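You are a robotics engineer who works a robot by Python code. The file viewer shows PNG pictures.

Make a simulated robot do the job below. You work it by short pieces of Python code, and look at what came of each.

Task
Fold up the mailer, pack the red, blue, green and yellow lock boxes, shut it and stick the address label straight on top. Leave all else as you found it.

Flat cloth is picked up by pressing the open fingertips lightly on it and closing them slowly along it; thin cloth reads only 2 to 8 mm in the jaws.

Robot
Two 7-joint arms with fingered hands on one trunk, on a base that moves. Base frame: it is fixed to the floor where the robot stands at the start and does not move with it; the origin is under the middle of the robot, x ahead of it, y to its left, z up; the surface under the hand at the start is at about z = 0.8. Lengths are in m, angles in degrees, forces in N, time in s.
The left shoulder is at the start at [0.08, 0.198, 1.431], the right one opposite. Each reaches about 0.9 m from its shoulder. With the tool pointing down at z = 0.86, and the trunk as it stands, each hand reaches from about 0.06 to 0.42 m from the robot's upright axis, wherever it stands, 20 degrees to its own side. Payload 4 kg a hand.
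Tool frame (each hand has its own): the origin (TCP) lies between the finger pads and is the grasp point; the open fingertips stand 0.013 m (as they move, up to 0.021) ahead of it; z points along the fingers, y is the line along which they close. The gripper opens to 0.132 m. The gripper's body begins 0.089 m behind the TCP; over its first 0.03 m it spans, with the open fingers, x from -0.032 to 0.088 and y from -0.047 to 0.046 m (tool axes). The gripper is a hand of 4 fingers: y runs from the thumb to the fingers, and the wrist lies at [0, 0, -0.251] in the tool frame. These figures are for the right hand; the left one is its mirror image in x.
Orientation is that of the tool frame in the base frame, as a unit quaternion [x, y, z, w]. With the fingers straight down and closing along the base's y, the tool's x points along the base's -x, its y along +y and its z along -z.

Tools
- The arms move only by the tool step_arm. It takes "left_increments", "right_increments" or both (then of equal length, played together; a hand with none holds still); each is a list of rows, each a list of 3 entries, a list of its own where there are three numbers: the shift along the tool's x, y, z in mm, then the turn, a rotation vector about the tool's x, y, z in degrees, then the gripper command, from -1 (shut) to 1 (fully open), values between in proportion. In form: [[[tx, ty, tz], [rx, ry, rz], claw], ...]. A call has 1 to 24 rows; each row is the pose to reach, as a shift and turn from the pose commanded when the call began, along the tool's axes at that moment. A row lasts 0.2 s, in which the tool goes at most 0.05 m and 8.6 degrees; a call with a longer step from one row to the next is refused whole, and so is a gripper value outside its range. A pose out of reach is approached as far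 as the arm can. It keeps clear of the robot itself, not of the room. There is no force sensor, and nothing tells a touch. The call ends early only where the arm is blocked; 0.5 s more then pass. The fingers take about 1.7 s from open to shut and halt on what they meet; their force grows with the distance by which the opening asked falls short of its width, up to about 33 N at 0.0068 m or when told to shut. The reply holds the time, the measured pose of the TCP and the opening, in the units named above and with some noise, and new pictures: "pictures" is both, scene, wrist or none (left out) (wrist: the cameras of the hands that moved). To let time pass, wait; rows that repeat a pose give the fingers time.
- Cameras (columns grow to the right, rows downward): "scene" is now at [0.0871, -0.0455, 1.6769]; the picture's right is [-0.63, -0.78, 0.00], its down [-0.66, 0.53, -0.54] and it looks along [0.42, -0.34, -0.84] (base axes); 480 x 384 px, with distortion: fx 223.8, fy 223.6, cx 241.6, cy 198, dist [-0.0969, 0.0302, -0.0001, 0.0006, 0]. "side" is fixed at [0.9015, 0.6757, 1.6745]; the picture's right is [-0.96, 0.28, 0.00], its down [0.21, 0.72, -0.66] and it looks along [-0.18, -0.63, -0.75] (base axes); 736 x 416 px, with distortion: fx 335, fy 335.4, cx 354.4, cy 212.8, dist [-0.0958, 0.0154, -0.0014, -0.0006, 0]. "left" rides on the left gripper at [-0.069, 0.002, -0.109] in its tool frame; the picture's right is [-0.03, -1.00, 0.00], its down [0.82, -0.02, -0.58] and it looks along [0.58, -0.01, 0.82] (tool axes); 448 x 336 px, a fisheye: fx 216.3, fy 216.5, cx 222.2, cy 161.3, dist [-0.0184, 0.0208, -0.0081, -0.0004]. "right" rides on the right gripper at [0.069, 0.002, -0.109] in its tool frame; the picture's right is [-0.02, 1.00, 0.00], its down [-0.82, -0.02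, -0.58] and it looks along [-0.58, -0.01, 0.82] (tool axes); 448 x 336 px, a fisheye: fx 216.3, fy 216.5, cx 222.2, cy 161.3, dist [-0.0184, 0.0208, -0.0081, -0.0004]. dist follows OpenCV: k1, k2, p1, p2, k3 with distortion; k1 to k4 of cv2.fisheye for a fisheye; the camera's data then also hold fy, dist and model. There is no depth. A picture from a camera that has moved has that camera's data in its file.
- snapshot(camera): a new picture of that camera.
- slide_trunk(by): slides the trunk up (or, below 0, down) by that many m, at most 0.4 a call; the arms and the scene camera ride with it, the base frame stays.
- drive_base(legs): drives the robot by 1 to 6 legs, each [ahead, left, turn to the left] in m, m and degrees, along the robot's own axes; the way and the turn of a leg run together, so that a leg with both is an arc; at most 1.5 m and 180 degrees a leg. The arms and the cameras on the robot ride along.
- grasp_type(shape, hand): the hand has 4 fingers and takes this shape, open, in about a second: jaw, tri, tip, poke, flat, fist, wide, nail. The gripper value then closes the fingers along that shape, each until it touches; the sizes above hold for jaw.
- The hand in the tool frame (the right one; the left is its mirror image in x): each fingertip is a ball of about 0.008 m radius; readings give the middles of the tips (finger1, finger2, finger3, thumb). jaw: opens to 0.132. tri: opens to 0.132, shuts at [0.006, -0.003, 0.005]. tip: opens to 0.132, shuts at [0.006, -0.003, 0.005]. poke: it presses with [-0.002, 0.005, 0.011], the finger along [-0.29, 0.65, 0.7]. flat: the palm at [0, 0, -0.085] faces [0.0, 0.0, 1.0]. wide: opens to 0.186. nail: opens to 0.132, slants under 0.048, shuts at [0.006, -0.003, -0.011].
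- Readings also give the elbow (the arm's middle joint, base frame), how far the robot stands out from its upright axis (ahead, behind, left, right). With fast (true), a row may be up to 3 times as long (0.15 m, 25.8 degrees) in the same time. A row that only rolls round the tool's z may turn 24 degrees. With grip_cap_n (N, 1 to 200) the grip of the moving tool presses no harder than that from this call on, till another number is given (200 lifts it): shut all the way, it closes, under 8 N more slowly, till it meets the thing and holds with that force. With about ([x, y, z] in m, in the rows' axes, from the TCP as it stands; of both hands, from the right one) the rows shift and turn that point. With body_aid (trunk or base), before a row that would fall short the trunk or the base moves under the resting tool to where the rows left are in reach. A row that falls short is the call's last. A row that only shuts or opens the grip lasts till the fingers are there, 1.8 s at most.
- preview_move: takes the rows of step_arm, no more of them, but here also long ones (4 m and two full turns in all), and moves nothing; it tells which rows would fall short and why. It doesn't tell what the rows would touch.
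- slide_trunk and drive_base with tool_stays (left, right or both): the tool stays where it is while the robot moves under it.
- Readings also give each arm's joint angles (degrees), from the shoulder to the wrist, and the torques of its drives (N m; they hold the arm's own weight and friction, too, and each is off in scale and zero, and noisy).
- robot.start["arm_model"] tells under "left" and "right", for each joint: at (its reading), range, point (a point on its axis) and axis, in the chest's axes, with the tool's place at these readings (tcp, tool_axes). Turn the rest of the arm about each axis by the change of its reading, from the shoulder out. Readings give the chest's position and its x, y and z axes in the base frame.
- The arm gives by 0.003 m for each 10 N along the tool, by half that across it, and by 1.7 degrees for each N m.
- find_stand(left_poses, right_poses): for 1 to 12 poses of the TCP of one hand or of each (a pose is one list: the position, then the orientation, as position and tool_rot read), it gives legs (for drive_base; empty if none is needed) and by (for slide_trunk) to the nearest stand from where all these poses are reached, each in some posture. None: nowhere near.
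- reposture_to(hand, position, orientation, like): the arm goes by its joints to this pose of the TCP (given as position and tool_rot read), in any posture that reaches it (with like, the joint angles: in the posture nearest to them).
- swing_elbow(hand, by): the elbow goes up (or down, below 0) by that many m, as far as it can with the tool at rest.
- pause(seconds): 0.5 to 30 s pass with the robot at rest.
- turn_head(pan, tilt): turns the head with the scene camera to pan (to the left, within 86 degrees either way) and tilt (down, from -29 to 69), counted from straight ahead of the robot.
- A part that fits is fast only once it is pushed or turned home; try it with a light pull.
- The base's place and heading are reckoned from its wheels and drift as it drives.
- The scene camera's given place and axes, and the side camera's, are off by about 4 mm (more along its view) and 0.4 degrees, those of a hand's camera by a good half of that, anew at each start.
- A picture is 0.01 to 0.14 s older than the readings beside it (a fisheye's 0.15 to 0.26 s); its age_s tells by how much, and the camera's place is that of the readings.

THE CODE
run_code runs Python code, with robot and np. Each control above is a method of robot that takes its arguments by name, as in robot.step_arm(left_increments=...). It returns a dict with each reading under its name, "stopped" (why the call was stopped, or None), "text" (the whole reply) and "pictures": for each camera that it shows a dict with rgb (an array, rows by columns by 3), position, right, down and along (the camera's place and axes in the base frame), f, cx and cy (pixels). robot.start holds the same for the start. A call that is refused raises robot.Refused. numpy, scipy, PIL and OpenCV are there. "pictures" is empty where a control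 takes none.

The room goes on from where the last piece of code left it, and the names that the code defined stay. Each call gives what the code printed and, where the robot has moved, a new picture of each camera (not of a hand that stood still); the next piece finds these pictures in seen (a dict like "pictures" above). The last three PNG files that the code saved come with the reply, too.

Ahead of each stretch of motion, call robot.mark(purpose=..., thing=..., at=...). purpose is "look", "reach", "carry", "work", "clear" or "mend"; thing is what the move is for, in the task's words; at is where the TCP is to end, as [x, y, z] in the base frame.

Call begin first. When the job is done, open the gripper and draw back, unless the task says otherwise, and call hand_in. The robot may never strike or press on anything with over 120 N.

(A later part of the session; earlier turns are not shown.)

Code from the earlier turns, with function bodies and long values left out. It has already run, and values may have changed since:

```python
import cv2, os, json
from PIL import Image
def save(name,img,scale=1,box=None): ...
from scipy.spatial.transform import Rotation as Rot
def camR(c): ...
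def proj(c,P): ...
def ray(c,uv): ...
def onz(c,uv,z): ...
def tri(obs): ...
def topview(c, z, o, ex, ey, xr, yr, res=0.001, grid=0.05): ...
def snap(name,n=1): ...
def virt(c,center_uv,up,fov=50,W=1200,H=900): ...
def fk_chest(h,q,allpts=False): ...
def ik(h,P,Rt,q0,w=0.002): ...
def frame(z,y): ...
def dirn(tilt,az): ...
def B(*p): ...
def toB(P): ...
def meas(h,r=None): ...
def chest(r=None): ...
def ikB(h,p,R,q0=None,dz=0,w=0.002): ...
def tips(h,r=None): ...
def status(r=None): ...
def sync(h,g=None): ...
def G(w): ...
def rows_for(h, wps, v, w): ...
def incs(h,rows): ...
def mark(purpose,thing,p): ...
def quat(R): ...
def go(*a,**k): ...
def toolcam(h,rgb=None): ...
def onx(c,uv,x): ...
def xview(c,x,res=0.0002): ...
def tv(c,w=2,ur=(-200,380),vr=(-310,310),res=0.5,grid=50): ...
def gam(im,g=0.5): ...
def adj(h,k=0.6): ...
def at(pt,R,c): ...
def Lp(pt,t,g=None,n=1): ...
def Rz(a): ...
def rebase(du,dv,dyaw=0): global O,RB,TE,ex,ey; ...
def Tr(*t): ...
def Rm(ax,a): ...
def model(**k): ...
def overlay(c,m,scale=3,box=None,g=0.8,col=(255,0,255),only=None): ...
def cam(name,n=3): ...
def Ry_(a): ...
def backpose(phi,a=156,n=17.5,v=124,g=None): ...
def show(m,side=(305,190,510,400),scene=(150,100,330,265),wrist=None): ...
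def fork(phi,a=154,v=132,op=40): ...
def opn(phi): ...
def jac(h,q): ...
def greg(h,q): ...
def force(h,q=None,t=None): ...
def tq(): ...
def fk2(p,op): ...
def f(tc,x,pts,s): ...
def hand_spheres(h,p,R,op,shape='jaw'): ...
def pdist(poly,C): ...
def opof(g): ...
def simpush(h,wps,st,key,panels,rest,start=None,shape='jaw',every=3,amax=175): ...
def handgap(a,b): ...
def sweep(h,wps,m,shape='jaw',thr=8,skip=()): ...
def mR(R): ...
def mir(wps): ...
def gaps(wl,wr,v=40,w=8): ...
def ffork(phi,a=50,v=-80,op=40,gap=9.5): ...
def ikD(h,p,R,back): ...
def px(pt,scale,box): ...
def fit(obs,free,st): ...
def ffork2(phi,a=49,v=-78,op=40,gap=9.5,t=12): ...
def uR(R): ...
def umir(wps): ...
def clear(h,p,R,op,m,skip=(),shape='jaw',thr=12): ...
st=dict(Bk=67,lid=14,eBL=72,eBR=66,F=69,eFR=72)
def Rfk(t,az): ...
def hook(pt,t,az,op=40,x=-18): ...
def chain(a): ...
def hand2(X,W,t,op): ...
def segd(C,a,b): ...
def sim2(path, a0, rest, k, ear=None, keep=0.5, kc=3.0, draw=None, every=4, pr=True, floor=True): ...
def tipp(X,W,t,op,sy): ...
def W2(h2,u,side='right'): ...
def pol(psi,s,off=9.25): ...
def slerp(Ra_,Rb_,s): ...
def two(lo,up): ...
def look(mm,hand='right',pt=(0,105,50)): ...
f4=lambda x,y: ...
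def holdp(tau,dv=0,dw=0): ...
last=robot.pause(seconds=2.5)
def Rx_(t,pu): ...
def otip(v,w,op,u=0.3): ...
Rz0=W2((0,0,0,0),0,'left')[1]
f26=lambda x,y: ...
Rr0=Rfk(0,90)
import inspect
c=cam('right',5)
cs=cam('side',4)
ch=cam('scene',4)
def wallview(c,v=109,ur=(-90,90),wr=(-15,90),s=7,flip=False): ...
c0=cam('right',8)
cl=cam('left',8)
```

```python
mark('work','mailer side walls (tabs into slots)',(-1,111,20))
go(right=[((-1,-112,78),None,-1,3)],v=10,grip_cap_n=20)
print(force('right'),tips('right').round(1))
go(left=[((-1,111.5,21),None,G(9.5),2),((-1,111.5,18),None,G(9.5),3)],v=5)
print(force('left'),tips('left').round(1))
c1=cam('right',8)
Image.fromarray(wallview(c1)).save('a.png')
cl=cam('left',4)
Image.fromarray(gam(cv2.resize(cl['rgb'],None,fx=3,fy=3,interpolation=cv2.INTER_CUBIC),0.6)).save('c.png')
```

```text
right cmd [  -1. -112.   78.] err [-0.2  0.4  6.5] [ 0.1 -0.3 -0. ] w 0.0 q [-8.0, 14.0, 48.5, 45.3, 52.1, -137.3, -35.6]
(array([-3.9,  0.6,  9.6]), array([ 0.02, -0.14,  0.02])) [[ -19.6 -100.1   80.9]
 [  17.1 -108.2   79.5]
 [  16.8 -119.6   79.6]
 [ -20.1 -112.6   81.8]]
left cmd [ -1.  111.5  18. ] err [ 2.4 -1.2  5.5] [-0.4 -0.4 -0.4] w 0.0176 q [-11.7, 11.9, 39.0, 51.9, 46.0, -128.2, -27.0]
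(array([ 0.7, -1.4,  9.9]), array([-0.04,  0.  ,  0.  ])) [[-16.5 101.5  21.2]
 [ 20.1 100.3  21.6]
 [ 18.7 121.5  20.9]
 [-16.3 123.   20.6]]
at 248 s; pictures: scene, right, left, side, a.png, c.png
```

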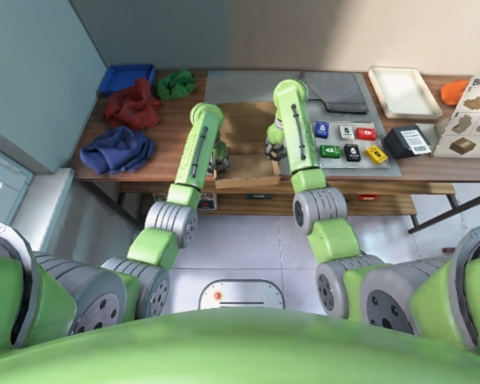

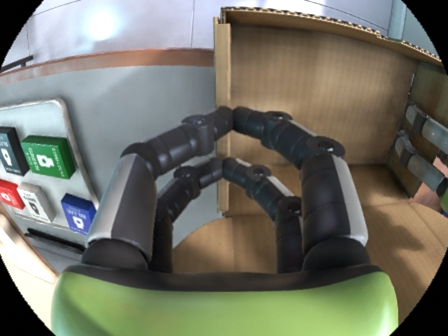

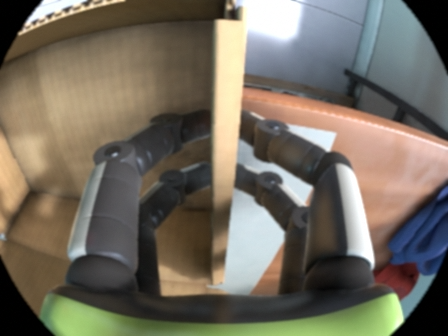

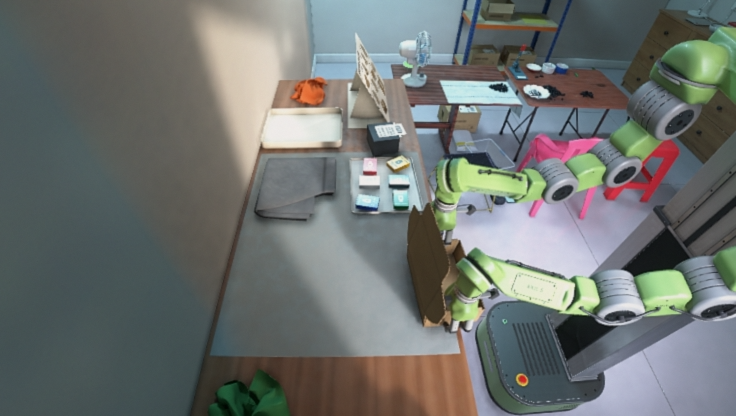

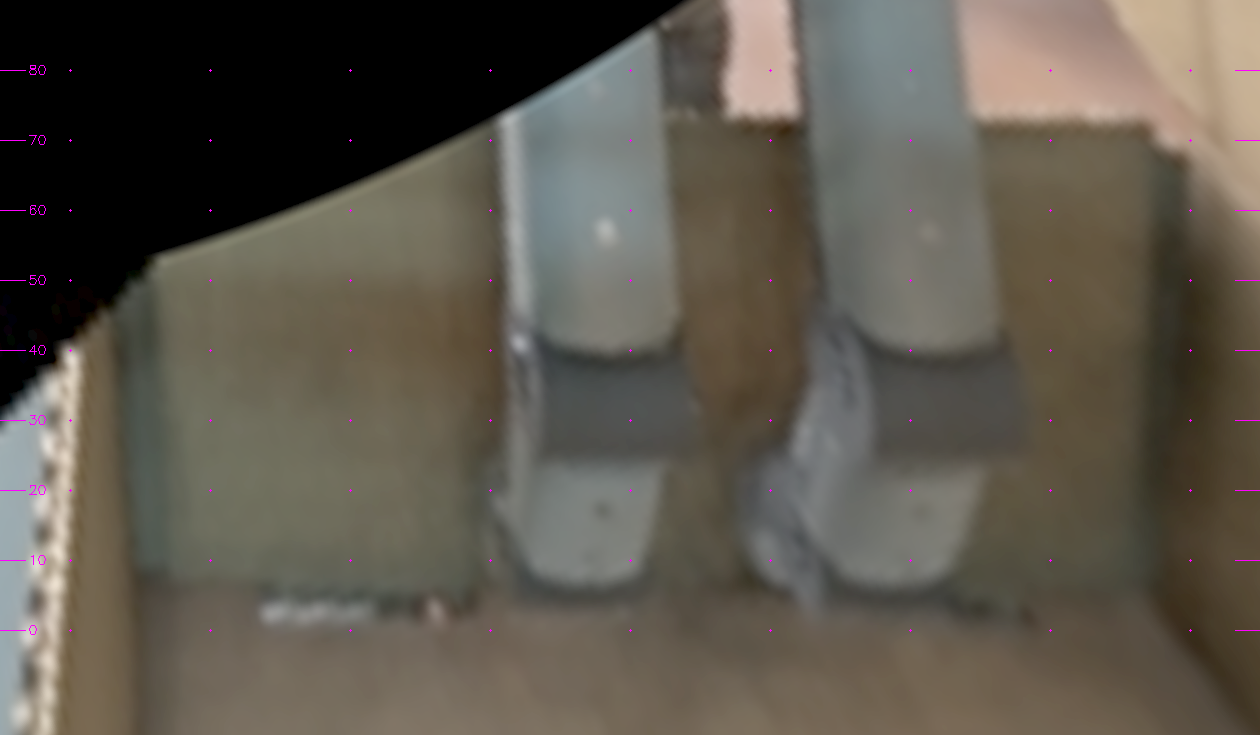

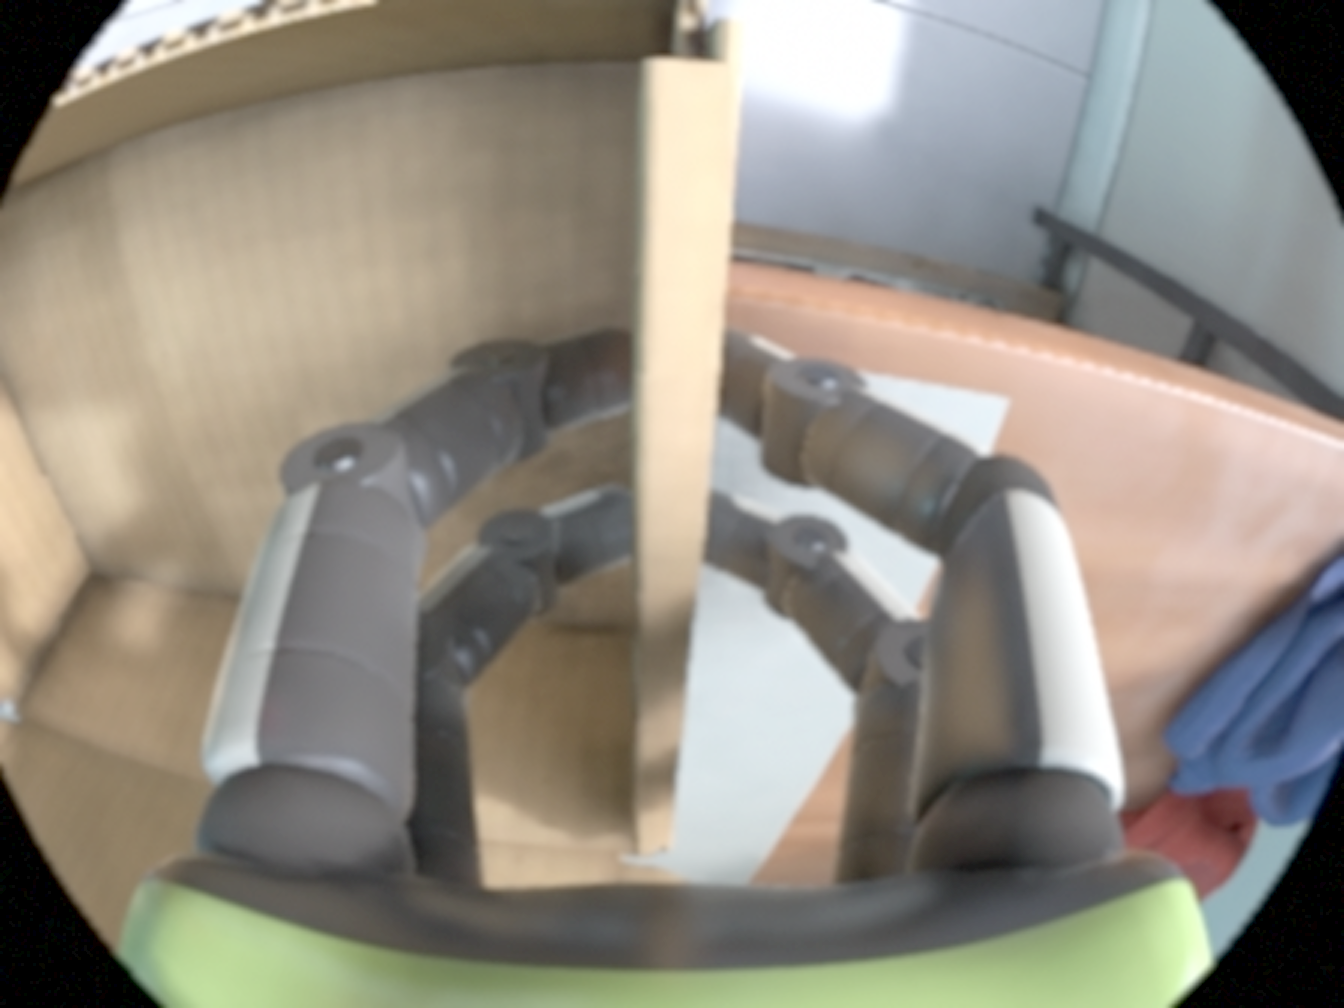

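```python
go(left=[((-1,111.5,18),None,G(9.5),3),((-1,111.5,17),None,G(9.5),3)],v=5,grip_cap_n=2)
print(force('left'),tips('left').round(1))
c2=cam('right',8)
Image.fromarray(wallview(c2)).save('a.png')
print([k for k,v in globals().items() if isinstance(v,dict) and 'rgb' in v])
```

```text
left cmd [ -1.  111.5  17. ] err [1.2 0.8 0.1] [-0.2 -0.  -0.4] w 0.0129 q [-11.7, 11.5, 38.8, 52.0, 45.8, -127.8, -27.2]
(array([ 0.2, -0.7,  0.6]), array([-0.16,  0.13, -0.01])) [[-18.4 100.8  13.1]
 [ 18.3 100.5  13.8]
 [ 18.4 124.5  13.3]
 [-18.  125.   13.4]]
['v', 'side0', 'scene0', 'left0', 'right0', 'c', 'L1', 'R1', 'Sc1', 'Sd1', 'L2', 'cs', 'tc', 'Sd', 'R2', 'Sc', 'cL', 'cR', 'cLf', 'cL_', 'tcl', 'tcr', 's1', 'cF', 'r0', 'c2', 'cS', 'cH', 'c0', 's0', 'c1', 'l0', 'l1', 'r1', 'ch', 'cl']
at 249 s; pictures: scene, left, side, a.png
```

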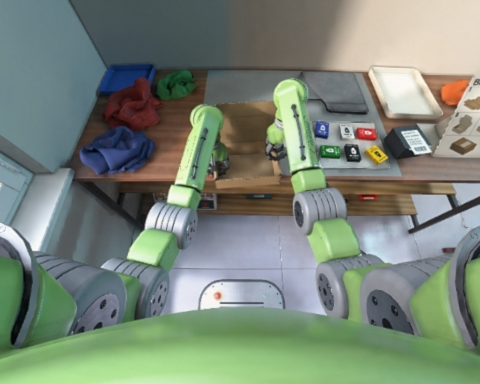

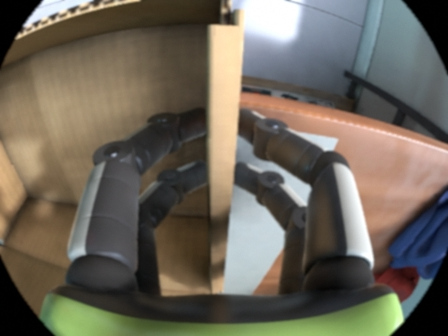

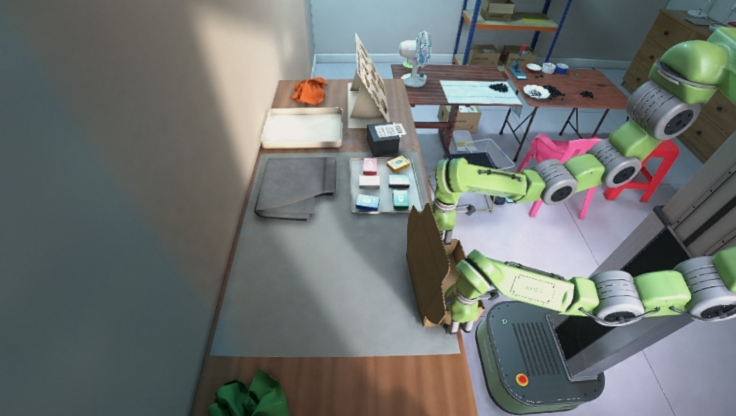

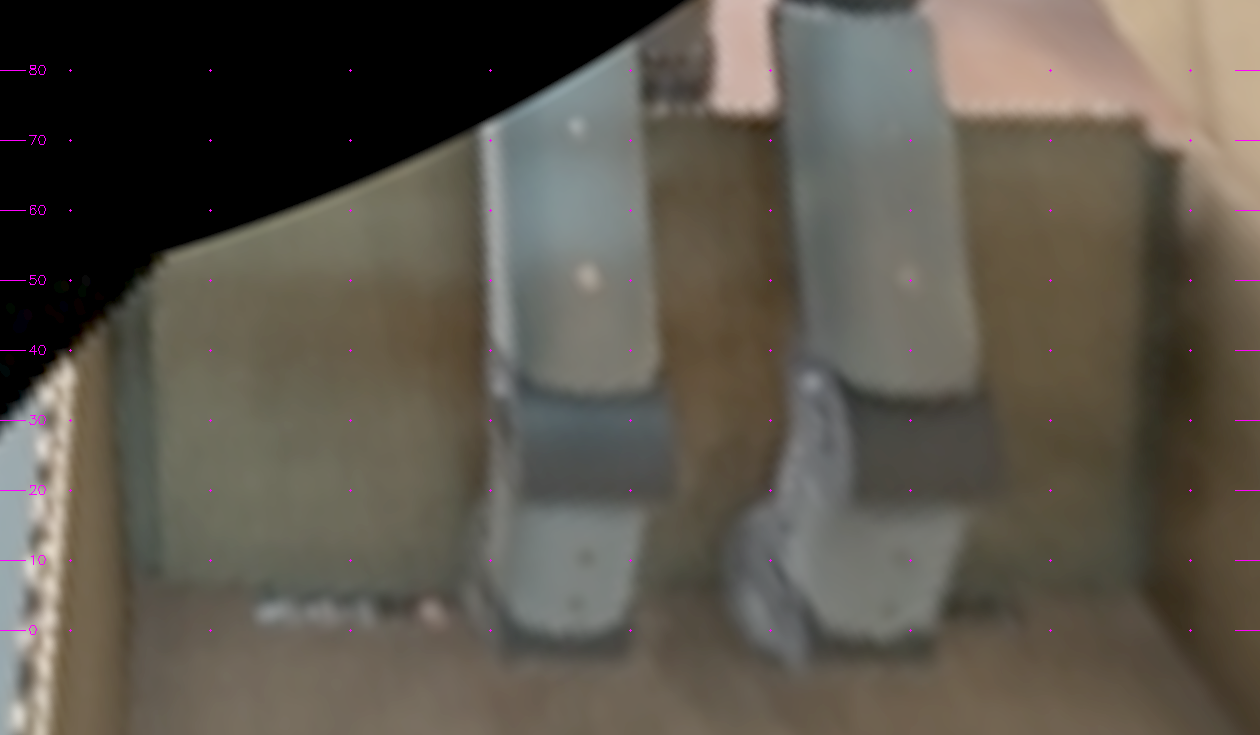

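```python
go(left=[((-1,111,17),None,G(13),4)],v=5)
print(force('left'),tips('left').round(1))
c3=cam('right',8)
Image.fromarray(wallview(c3)).save('a.png')
```

```text
left cmd [ -1. 111.  17.] err [ 1.1 -0.6  0.9] [-0.3 -0.1 -0.4] w 0.0117 q [-11.8, 11.6, 38.7, 52.0, 45.7, -127.7, -27.2]
(array([-0.3, -0.6,  1.6]), array([-0.03,  0.09,  0.03])) [[-18.   95.8  13.6]
 [ 17.6  95.9  11.7]
 [ 18.1 124.3  13.2]
 [-17.8 124.6  12.1]]
at 251 s; pictures: scene, side, a.png
```

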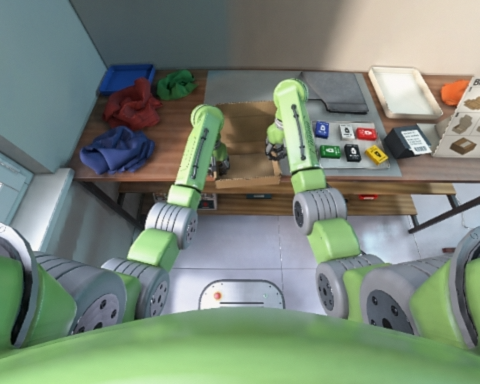

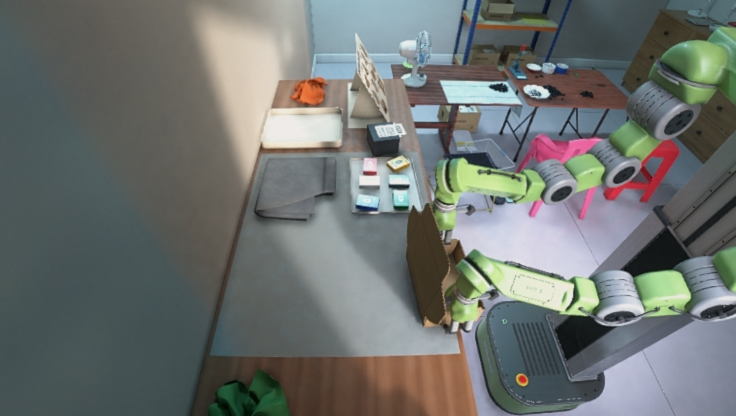

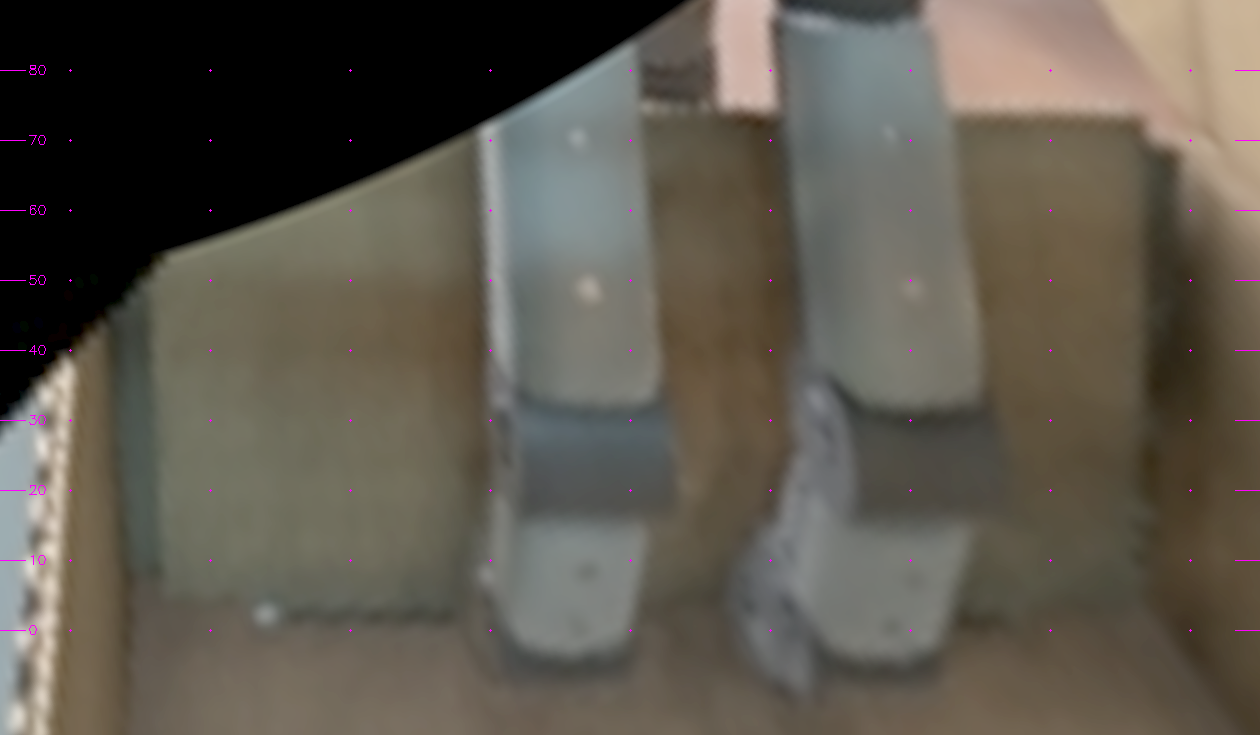

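```python
from scipy.optimize import differential_evolution
m=model(**st)
def Rxyz(ax,a): return Rot.from_rotvec(np.radians(a)*np.eye(3)['xyz'.index(ax)]).as_matrix()
def leftpose(th,ph,du,w):
    R=Rxyz('x',-ph)@Rxyz('y',-th)@Rz0
    loc=np.array([-18,0,5.]) if (Rz0@np.array([-18,0,0]))[0]<0 else np.array([18,0,5.])
    return np.array([-18+du,110.3,w])-R@loc,R
def rightpose(u,t,az,ro):
    R=Rfk(t,az)@Rxyz('z',ro)
    T=np.array([(sx*18,sy*8,5) for sx in(1,-1) for sy in (1,-1)])@R.T
    i=T[:,2].argmin() if abs(np.sort(T[:,2])[1]-T[:,2].min())>1 else min(np.argsort(T[:,2])[:2],key=lambda j:-T[j,1])
    return np.array([u,109,81.])-T[i],R
def score(x,verbose=False):
    pl,Rl=leftpose(*x[:4]); pr,Rr=rightpose(*x[4:])
    g=handgap((pl,Rl,13),(pr,Rr,0))
    C,r,n=hand_spheres('right',pr,Rr,0)
    dl=min((pdist(m[k],C)-r).min() for k in ('lid','fL','tuck','back','front'))
    C2,r2,n2=hand_spheres('left',pl,Rl,13)
    d2=min((pdist(m[k],C2)-r2).min() for k in ('lid','fL','front'))
    up=C2[:,2]>45; d3=min((pdist(m[k],C2[up])-r2[up]).min() for k in ('sL','iL'))
    if verbose: print('gap',g,'right-box',round(dl),'left-box',round(d2),round(d3),pl.round(0),pr.round(0))
    return min(g[0],dl,d2+3,d3+3)
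print(Rz0.round(2))
for name,bl in (('left stays',[(0,.1),(0,.1),(0,.1),(13,13.1)]),('left rises',[(0,.1),(0,.1),(-20,0),(13,40)]),('left pitches',[(0,30),(0,.1),(0,.1),(13,20)])):
    for ub in ((-62,-25),(10,62)):
        r=differential_evolution(lambda x:-min(score(x),12)+0.03*abs(x[7])+0.03*x[0]+0.02*abs(x[6]-90),bl+[ub,(25,75),(20,130),(-100,100)],maxiter=25,popsize=8,seed=1,polish=False)
        print(name,r.x.round(0),end=' '); score(r.x,True)
```

```text
[[ 1.  0.  0.]
 [ 0. -1.  0.]
 [ 0.  0. -1.]]
left stays [  0.   0.   0.  13. -62.  45.  21. -82.] gap (2, 'body', 'f-1-1_0') right-box 12 left-box 14 21 [  0. 110.  18.] [-54. 117.  98.]
left stays [  0.   0.   0.  13.  54.  58. 116. -11.] gap (-2, 'stub', 'f+1+1_1') right-box -10 left-box 14 21 [  0. 110.  18.] [ 68. 118.  93.]
left rises [  0.   0.  -4.  39. -60.  69.  22. -85.] gap (10, 'cam', 'f-1+1_1') right-box 10 left-box 17 8 [ -4. 110.  44.] [-60. 116. 100.]
left rises [  0.   0. -16.  30.  32.  75.  76.   1.] gap (-1, 'body', 'f+1+1_2') right-box 0 left-box 29 15 [-16. 110.  35.] [ 49. 102.  90.]
left pitches [  1.   0.   0.  15. -53.  45.  33.  24.] gap (-2, 'cam', 'f-1+1_1') right-box 4 left-box 17 21 [ -0. 110.  21.] [-55. 124.  95.]
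left pitches [ 30.   0.   0.  14.  19.  56.  76. -27.] gap (11, 'f+1+1_1', 'f+1-1_1') right-box 10 left-box 13 15 [ -5. 110.  27.] [ 32. 110.  97.]
at 251 s; pictures: none, as the robot has not moved
```

```python
for sd in (1,2,3):
    r=differential_evolution(lambda x:-min(score(x),13)+0.02*abs(x[7])+0.06*x[0]+0.06*x[1]-0.03*x[2]+0.02*abs(x[6]-90)+0.04*x[4+1],[(0,35),(0,14),(-35,0),(14,26),(5,50),(15,70),(40,130),(-60,60)],maxiter=40,popsize=8,seed=sd,polish=False)
    print(r.x.round(0),end=' '); score(r.x,True)
    pl,Rl=leftpose(*r.x[:4]); pr,Rr=rightpose(*r.x[4:]); print(ikB('left',pl,Rl),ikB('right',pr,Rr))
```

```text
[ 17.   0. -25.  25.  20.  57.  72. -15.] gap (14, 'f+1+1_1', 'f+1-1_1') right-box 14 left-box 11 10 [-27. 110.  35.] [ 35. 107.  94.]
(array([ -16.0509,   -7.2048,   41.5801,   76.6255,   33.4186, -117.017 ,  -30.2589]), np.float64(3.286935156482535e-05), np.float64(2.1667876095550592e-05)) (array([-10.2719,  11.0077,  34.106 ,  52.4944,  79.7751, -90.5069, -58.9196]), np.float64(4.841749242885281e-05), np.float64(2.851576481722561e-05))
[ 20.   4. -20.  18.  21.  50.  69. -18.] gap (13, 'body', 'cam') right-box 15 left-box 10 13 [-23. 111.  29.] [ 36. 108.  94.]
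(array([ -14.6249,   -9.4295,   39.7004,   80.077 ,   31.7918, -109.6887,  -34.2477]), np.float64(3.7454224426954686e-05), np.float64(2.709561954138712e-05)) (array([-12.9282,  10.0475,  36.4444,  55.1288,  71.1333, -91.819 , -52.9895]), np.float64(4.197531946287571e-05), np.float64(2.549129269123206e-05))
[ 12.  10. -29.  17.  20.  46.  68. -13.] gap (13, 'f+1+1_2', 'f+1-1_1') right-box 13 left-box 11 13 [-30. 112.  25.] [ 37. 107.  93.]
(array([  -9.3891,   -6.968 ,   41.9884,   74.204 ,   45.8965, -117.1479,  -33.1405]), np.float64(3.148694365434993e-05), np.float64(1.8111958228069436e-05)) (array([-14.2224,  10.3639,  38.028 ,  54.4383,  67.2473, -93.5472, -43.4361]), np.float64(3.6052065594444976e-05), np.float64(2.1208276388391162e-05))
at 251 s; pictures: none, as the robot has not moved
```

```python
for sd in (1,2):
    r=differential_evolution(lambda x:-min(score(x),13)+0.02*abs(x[7])+0.06*x[0]+0.06*x[1]+0.02*abs(x[6]-90)+0.04*x[4+1],[(0,35),(0,12),(-.1,0),(14,18),(5,50),(15,70),(40,130),(-60,60)],maxiter=40,popsize=8,seed=sd,polish=False)
    print(r.x.round(0),end=' '); score(r.x,True)
    pl,Rl=leftpose(*r.x[:4]); pr,Rr=rightpose(*r.x[4:]); print(ikB('left',pl,Rl)[0].round(0),ikB('right',pr,Rr)[0].round(0))
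    print((pr+np.array([(sx*18,sy*8,5) for sx in(1,-1) for sy in (1,-1)])@Rr.T).round(0))
    print((pl+np.array([(sx*18,sy*14.5,5) for sx in(1,-1) for sy in (1,-1)])@Rl.T).round(0))
```

```text
[ 32.   2.  -0.  15.  20.  46.  70. -30.] gap (13, 'stub', 'f+1+1_2') right-box 14 left-box 11 12 [ -5. 111.  29.] [ 33. 112.  96.]
[-18. -13.  36.  85.  17. -93. -39.] [-15.  12.  36.  56.  69. -96. -61.]
[[ 15. 121.  91.]
 [ 20. 109.  81.]
 [ 49. 122. 104.]
 [ 53. 110.  94.]]
[[ 12.  96.  35.]
 [ 12. 125.  34.]
 [-18.  96.  16.]
 [-18. 125.  15.]]
[ 31.   2.  -0.  15.  22.  48.  69. -29.] gap (13, 'f+1+1_1', 'f+1-1_1') right-box 13 left-box 12 14 [ -5. 111.  28.] [ 36. 111.  96.]
[-17. -12.  36.  85.  19. -95. -39.] [-14.  11.  36.  56.  69. -94. -61.]
[[ 19. 121.  91.]
 [ 22. 109.  81.]
 [ 52. 120. 104.]
 [ 56. 108.  94.]]
[[ 13.  97.  34.]
 [ 13. 125.  33.]
 [-18.  96.  15.]
 [-18. 125.  14.]]
at 251 s; pictures: none, as the robot has not moved
```

```python
st['lid']=11; m=model(**st)
wl=[(*leftpose(th,2*th/31,0,13+2*th/31),G(13)) for th in (10,20,31)]
pr,Rr=rightpose(22,48,70,-29)
wr=[((-5,-105,108),Rr0,-1),((0,-20,125),slerp(Rr0,Rr,0.55),-1),(pr+[-5,-25,14],Rr,-1),(pr+[0,0,6],Rr,-1)]
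sweep('left',wl,m,thr=6,skip=('iL','sL','eFL','eBL','base')); sweep('right',wr,m,thr=8,skip=('iR','sR','eFR','eBR'))
print([handgap((*wl[-1][:2],13),(p,R,0))[0] for p,R,g in rows_for('right',wr,20,8)])
```

```text
left [ -1. 111.  19.] {'table': (4, 'f-1-1_0')}
left [ -1. 111.  20.] {'table': (5, 'f-1-1_0')}
left [ -1. 110.  22.] {'table': (5, 'f-1-1_0')}
left [ -2. 110.  23.] {'table': (6, 'f-1-1_0')}
left [ -2. 110.  24.] {'table': (6, 'f-1-1_0')}
left [ -3. 111.  25.] {'table': (6, 'f-1-1_0')}
right [  -4. -107.  100.] {'tuck': (8, 'stub')}
right [  -5. -105.  108.] {'tuck': (7, 'stub')}
right [ 35. 111. 102.] {'lid': (7, 'stub'), 'tuck': (8, 'stub'), 'iL': (8, 'f+1-1_0')}
[128, 126, 114, 102, 91, 79, 66, 51, 38, 24, 15, 13, 15, 15, 12]
at 251 s; pictures: none, as the robot has not moved
```

```python
pr,Rr=rightpose(21,48,68,-29)
wr=[((-12,-105,106),Rr0,-1),((-5,-20,125),slerp(Rr0,Rr,0.55),-1),(pr+[-3,-25,14],Rr,-1),(pr+[0,0,6],Rr,-1,2)]
mark('work','mailer left wall (hold the inner wall over its slots)',wl[-1][0])
go(left=wl,v=20,w=6)
mark('reach','top of the mailer left wall',pr+[0,0,6])
go(right=wr,v=35,w=8)
print(tips('left').round(1)); print(tips('right').round(1)); print(force('left'),force('right'))
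c4=cam('right',6)
Image.fromarray(overlay(c4,model(**st),3,g=0.6,only=('sL','iL','base','back','front'))).save('a.png')
Image.fromarray(overlay(cam('left',4),model(**st),3,g=0.6,only=('sL','iL','base','back','front'))).save('b.png')
```

```text
left cmd [ -5.1 110.8  28.5] err [ 1.2 -0.9 -0.3] [-0.2  0.3 -0.3] w 0.0118 q [-17.0, -12.6, 36.8, 84.4, 18.8, -94.9, -38.9]
right cmd [ 34.6 110.9 102. ] err [-0.   0.4 -0.6] [ 0.1  0.2 -0. ] w 0.0 q [-14.2, 8.7, 38.8, 56.8, 68.9, -93.7, -59.4]
[[-17.7  99.5  15.9]
 [ 13.1  99.6  35.2]
 [ 14.  126.8  32.1]
 [-16.6 125.6  14. ]]
[[ 17.2 121.   97.8]
 [ 51.3 111.7 106.2]
 [ 55.3 108.4  96.4]
 [ 17.5 113.6  92.1]]
(array([ 0.2, -0.2, -1.7]), array([ 0.04, -0.19,  0.06])) (array([-0.1, -0.3, -0.4]), array([-0.04,  0.07,  0.05]))
at 255 s; pictures: scene, right, left, side, a.png, b.png
```

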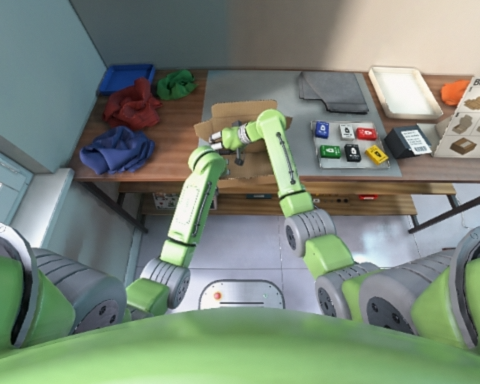

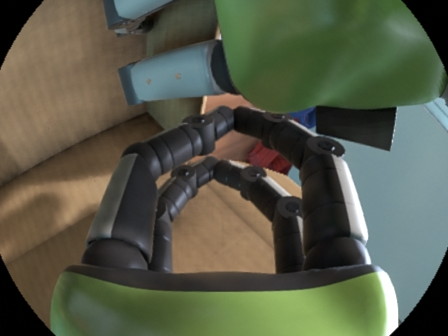

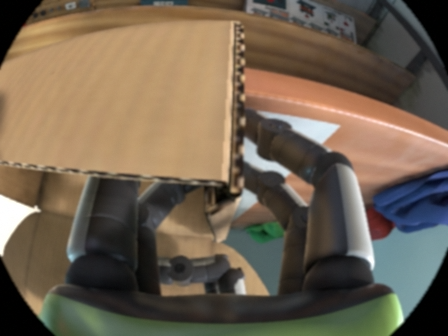

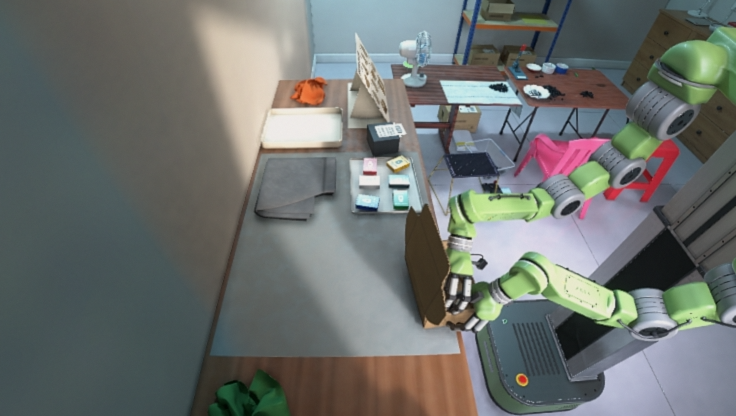

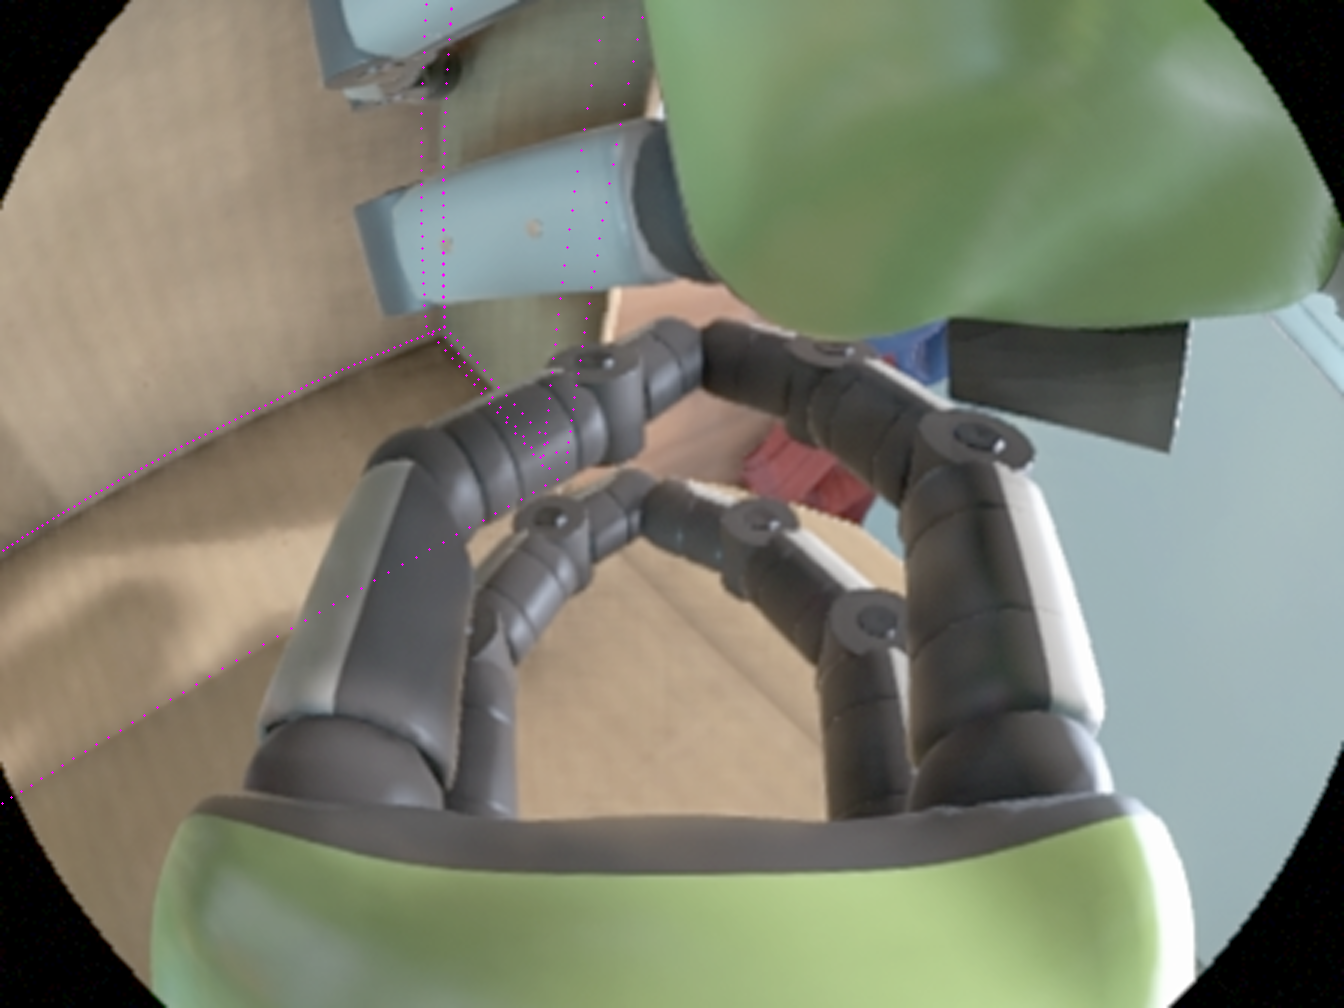

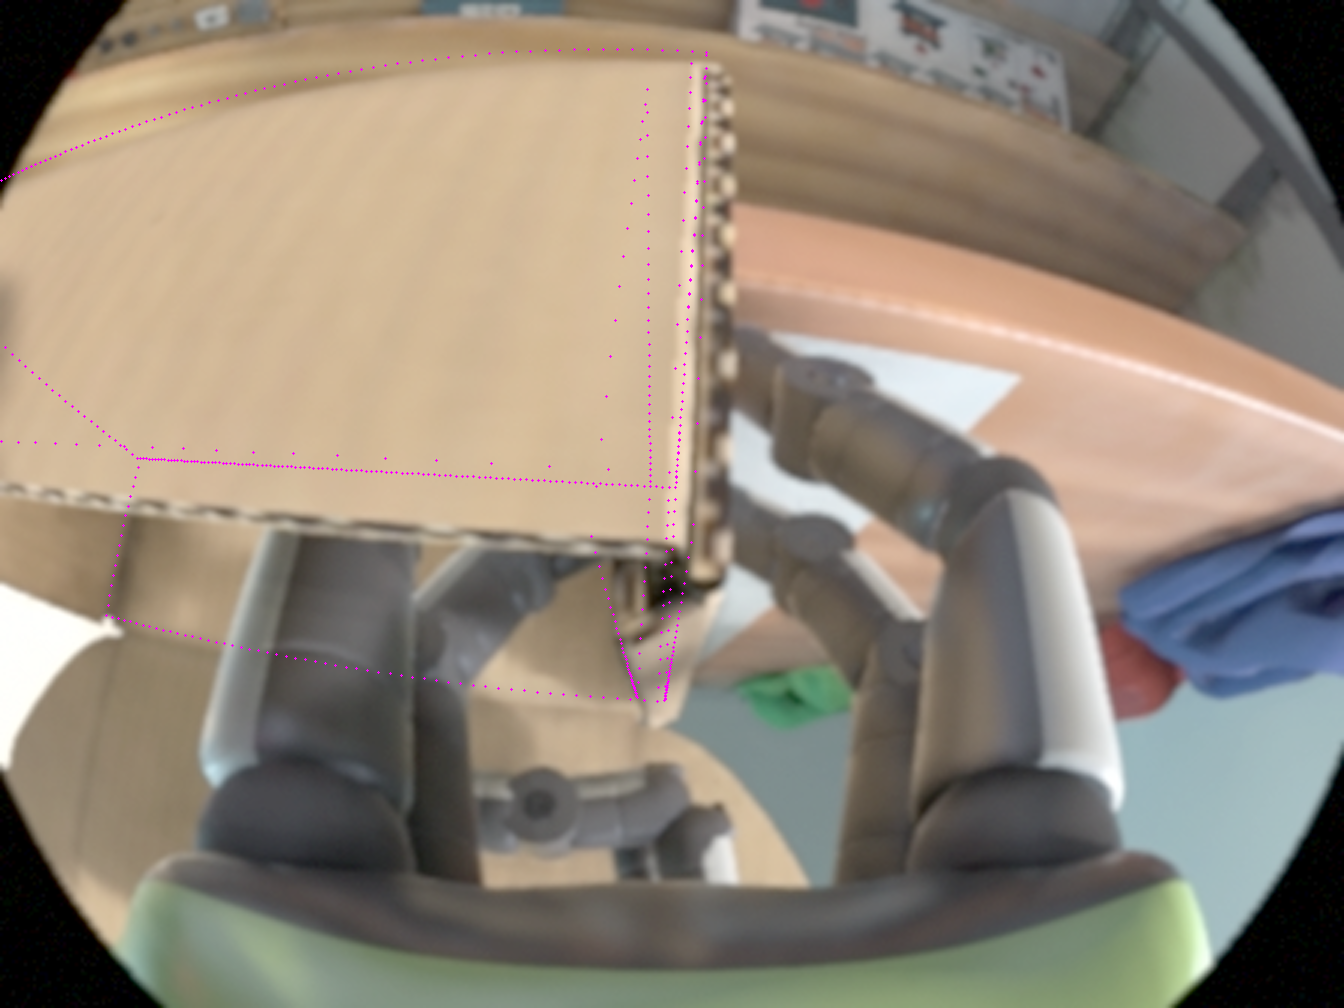

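```python
mark('work','mailer left wall (press its top down)',pr+[0,-2,-8])
go(right=[(pr+[0,-2,-8],Rr,-1,5)],v=10)
print(tips('left').round(1)); print(tips('right').round(1)); print(force('left'),force('right'))
def two_wrists(only=('sL','iL','base','back','front')):
    Image.fromarray(overlay(cam('right',5),model(**st),3,g=0.6,only=only)).save('a.png')
    Image.fromarray(overlay(cam('left',4),model(**st),3,g=0.6,only=only)).save('b.png')
two_wrists()
```

```text
right cmd [ 34.6 108.9  88. ] err [-1.6  0.7  2.5] [0.2 0.  0. ] w 0.0 q [-13.9, 8.9, 37.4, 56.3, 68.8, -92.2, -61.5]
[[-18.1  99.4  16. ]
 [ 12.7  99.6  35.3]
 [ 13.6 126.8  32.2]
 [-17.  125.6  14.1]]
[[ 15.7 119.3  86.8]
 [ 50.5 109.2  94.2]
 [ 53.8 106.7  85.5]
 [ 16.  112.7  82.1]]
(array([-1. ,  0.6, -1.3]), array([-0.05, -0.17,  0.01])) (array([-0.8, -0.3,  3.8]), array([-0.13, -0.02, -0.16]))
at 256 s; pictures: scene, right, side, a.png, b.png
```

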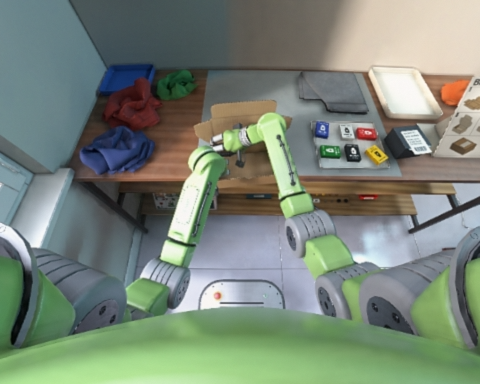

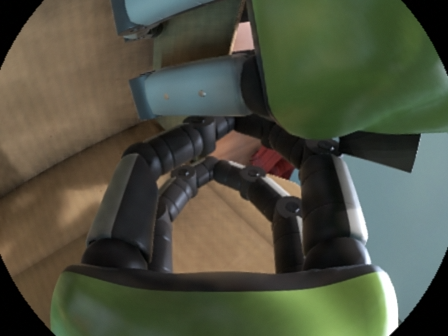

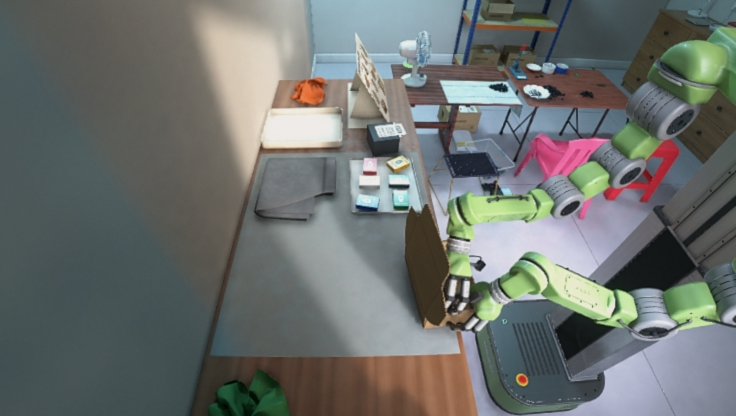

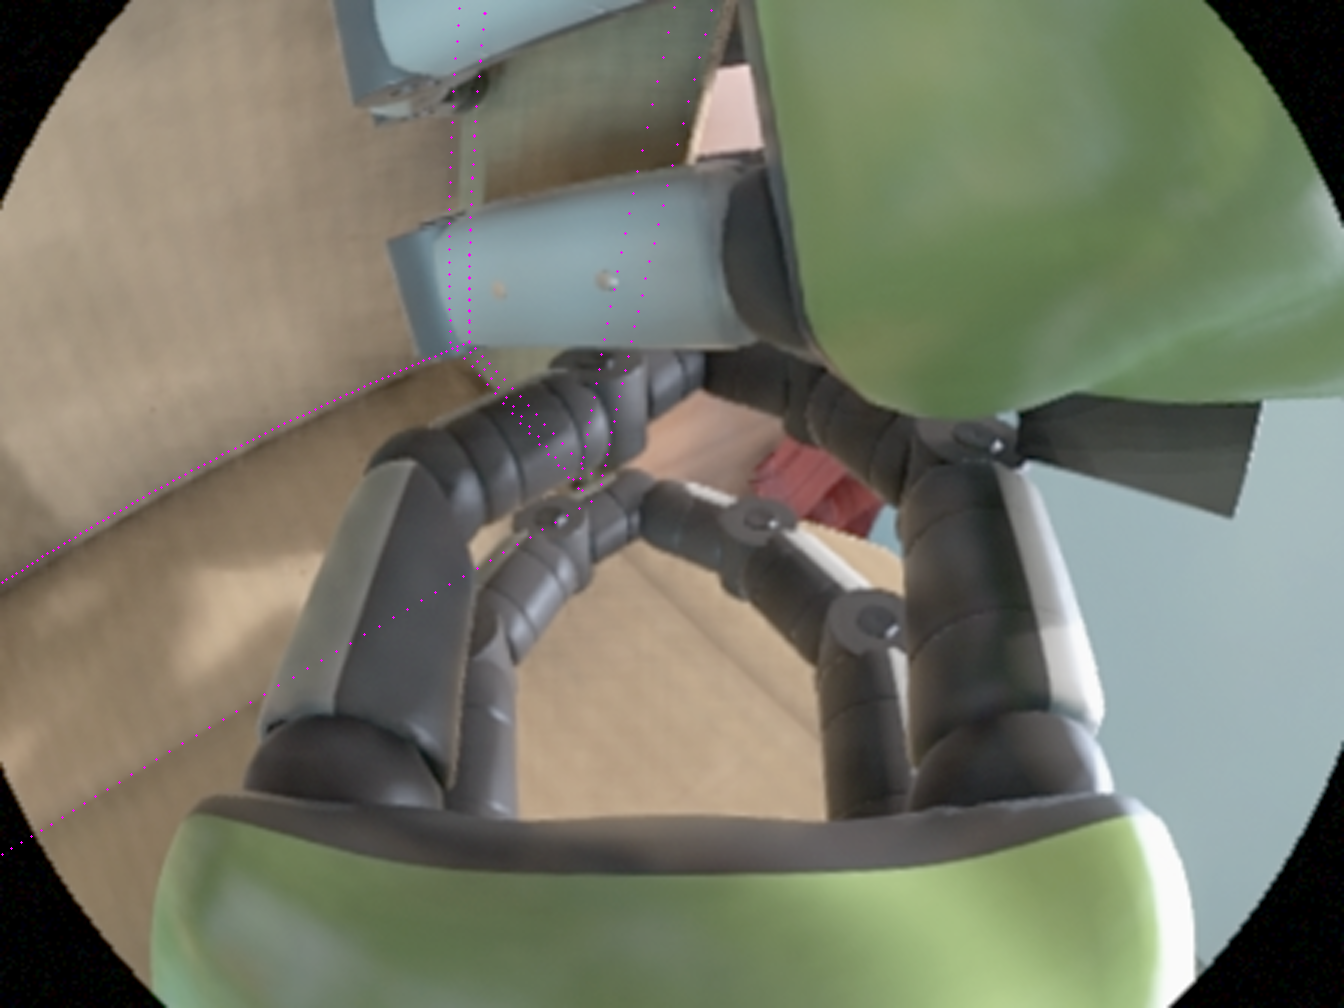

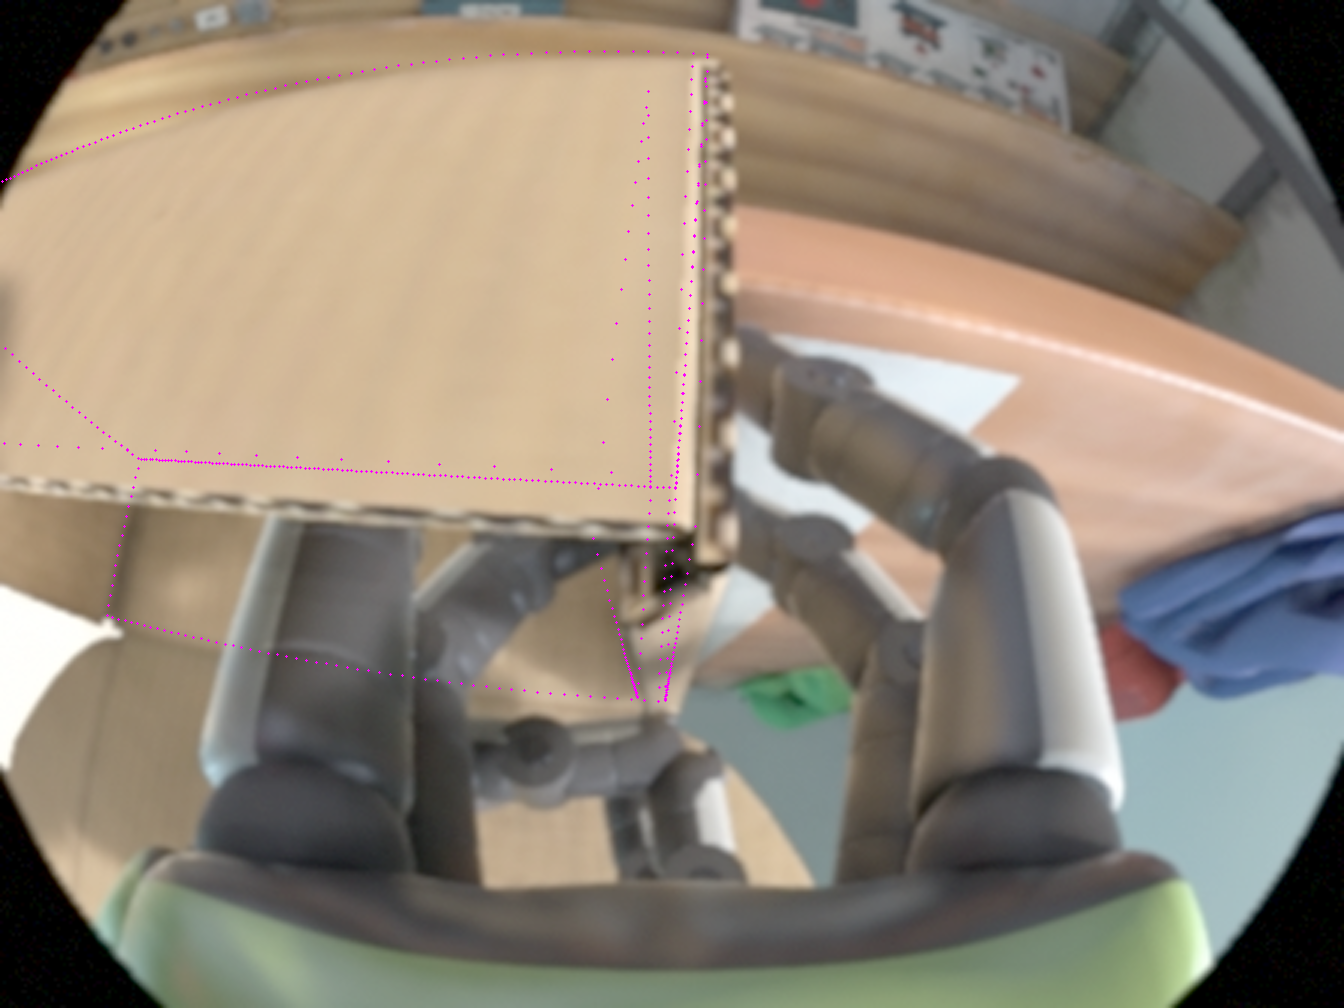

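```python
go(right=[(pr+[1,-2,-17],Rr,-1,5)],v=10)
print(tips('left').round(1)); print(tips('right').round(1)); print(force('left'),force('right'))
two_wrists(only=('none',))
```

```text
right cmd [ 35.6 108.9  79. ] err [ 0.1 -0.5  6.2] [ 0.5  0.1 -0. ] w 0.0 q [-13.6, 9.7, 36.4, 55.4, 69.0, -91.4, -62.6]
[[-18.3  98.6  16.3]
 [ 12.5  98.7  35.6]
 [ 13.4 125.9  32.5]
 [-17.2 124.7  14.4]]
[[ 16.5 121.5  84.4]
 [ 53.1 107.9  88.9]
 [ 56.4 105.5  80.2]
 [ 17.3 112.8  79.4]]
(array([ 0.4,  1.6, -1.7]), array([-0.13, -0.16, -0.05])) (array([-3.5, -2. , 12.2]), array([-0.05,  0.05, -0.22]))
at 258 s; pictures: scene, right, side, a.png, b.png
```

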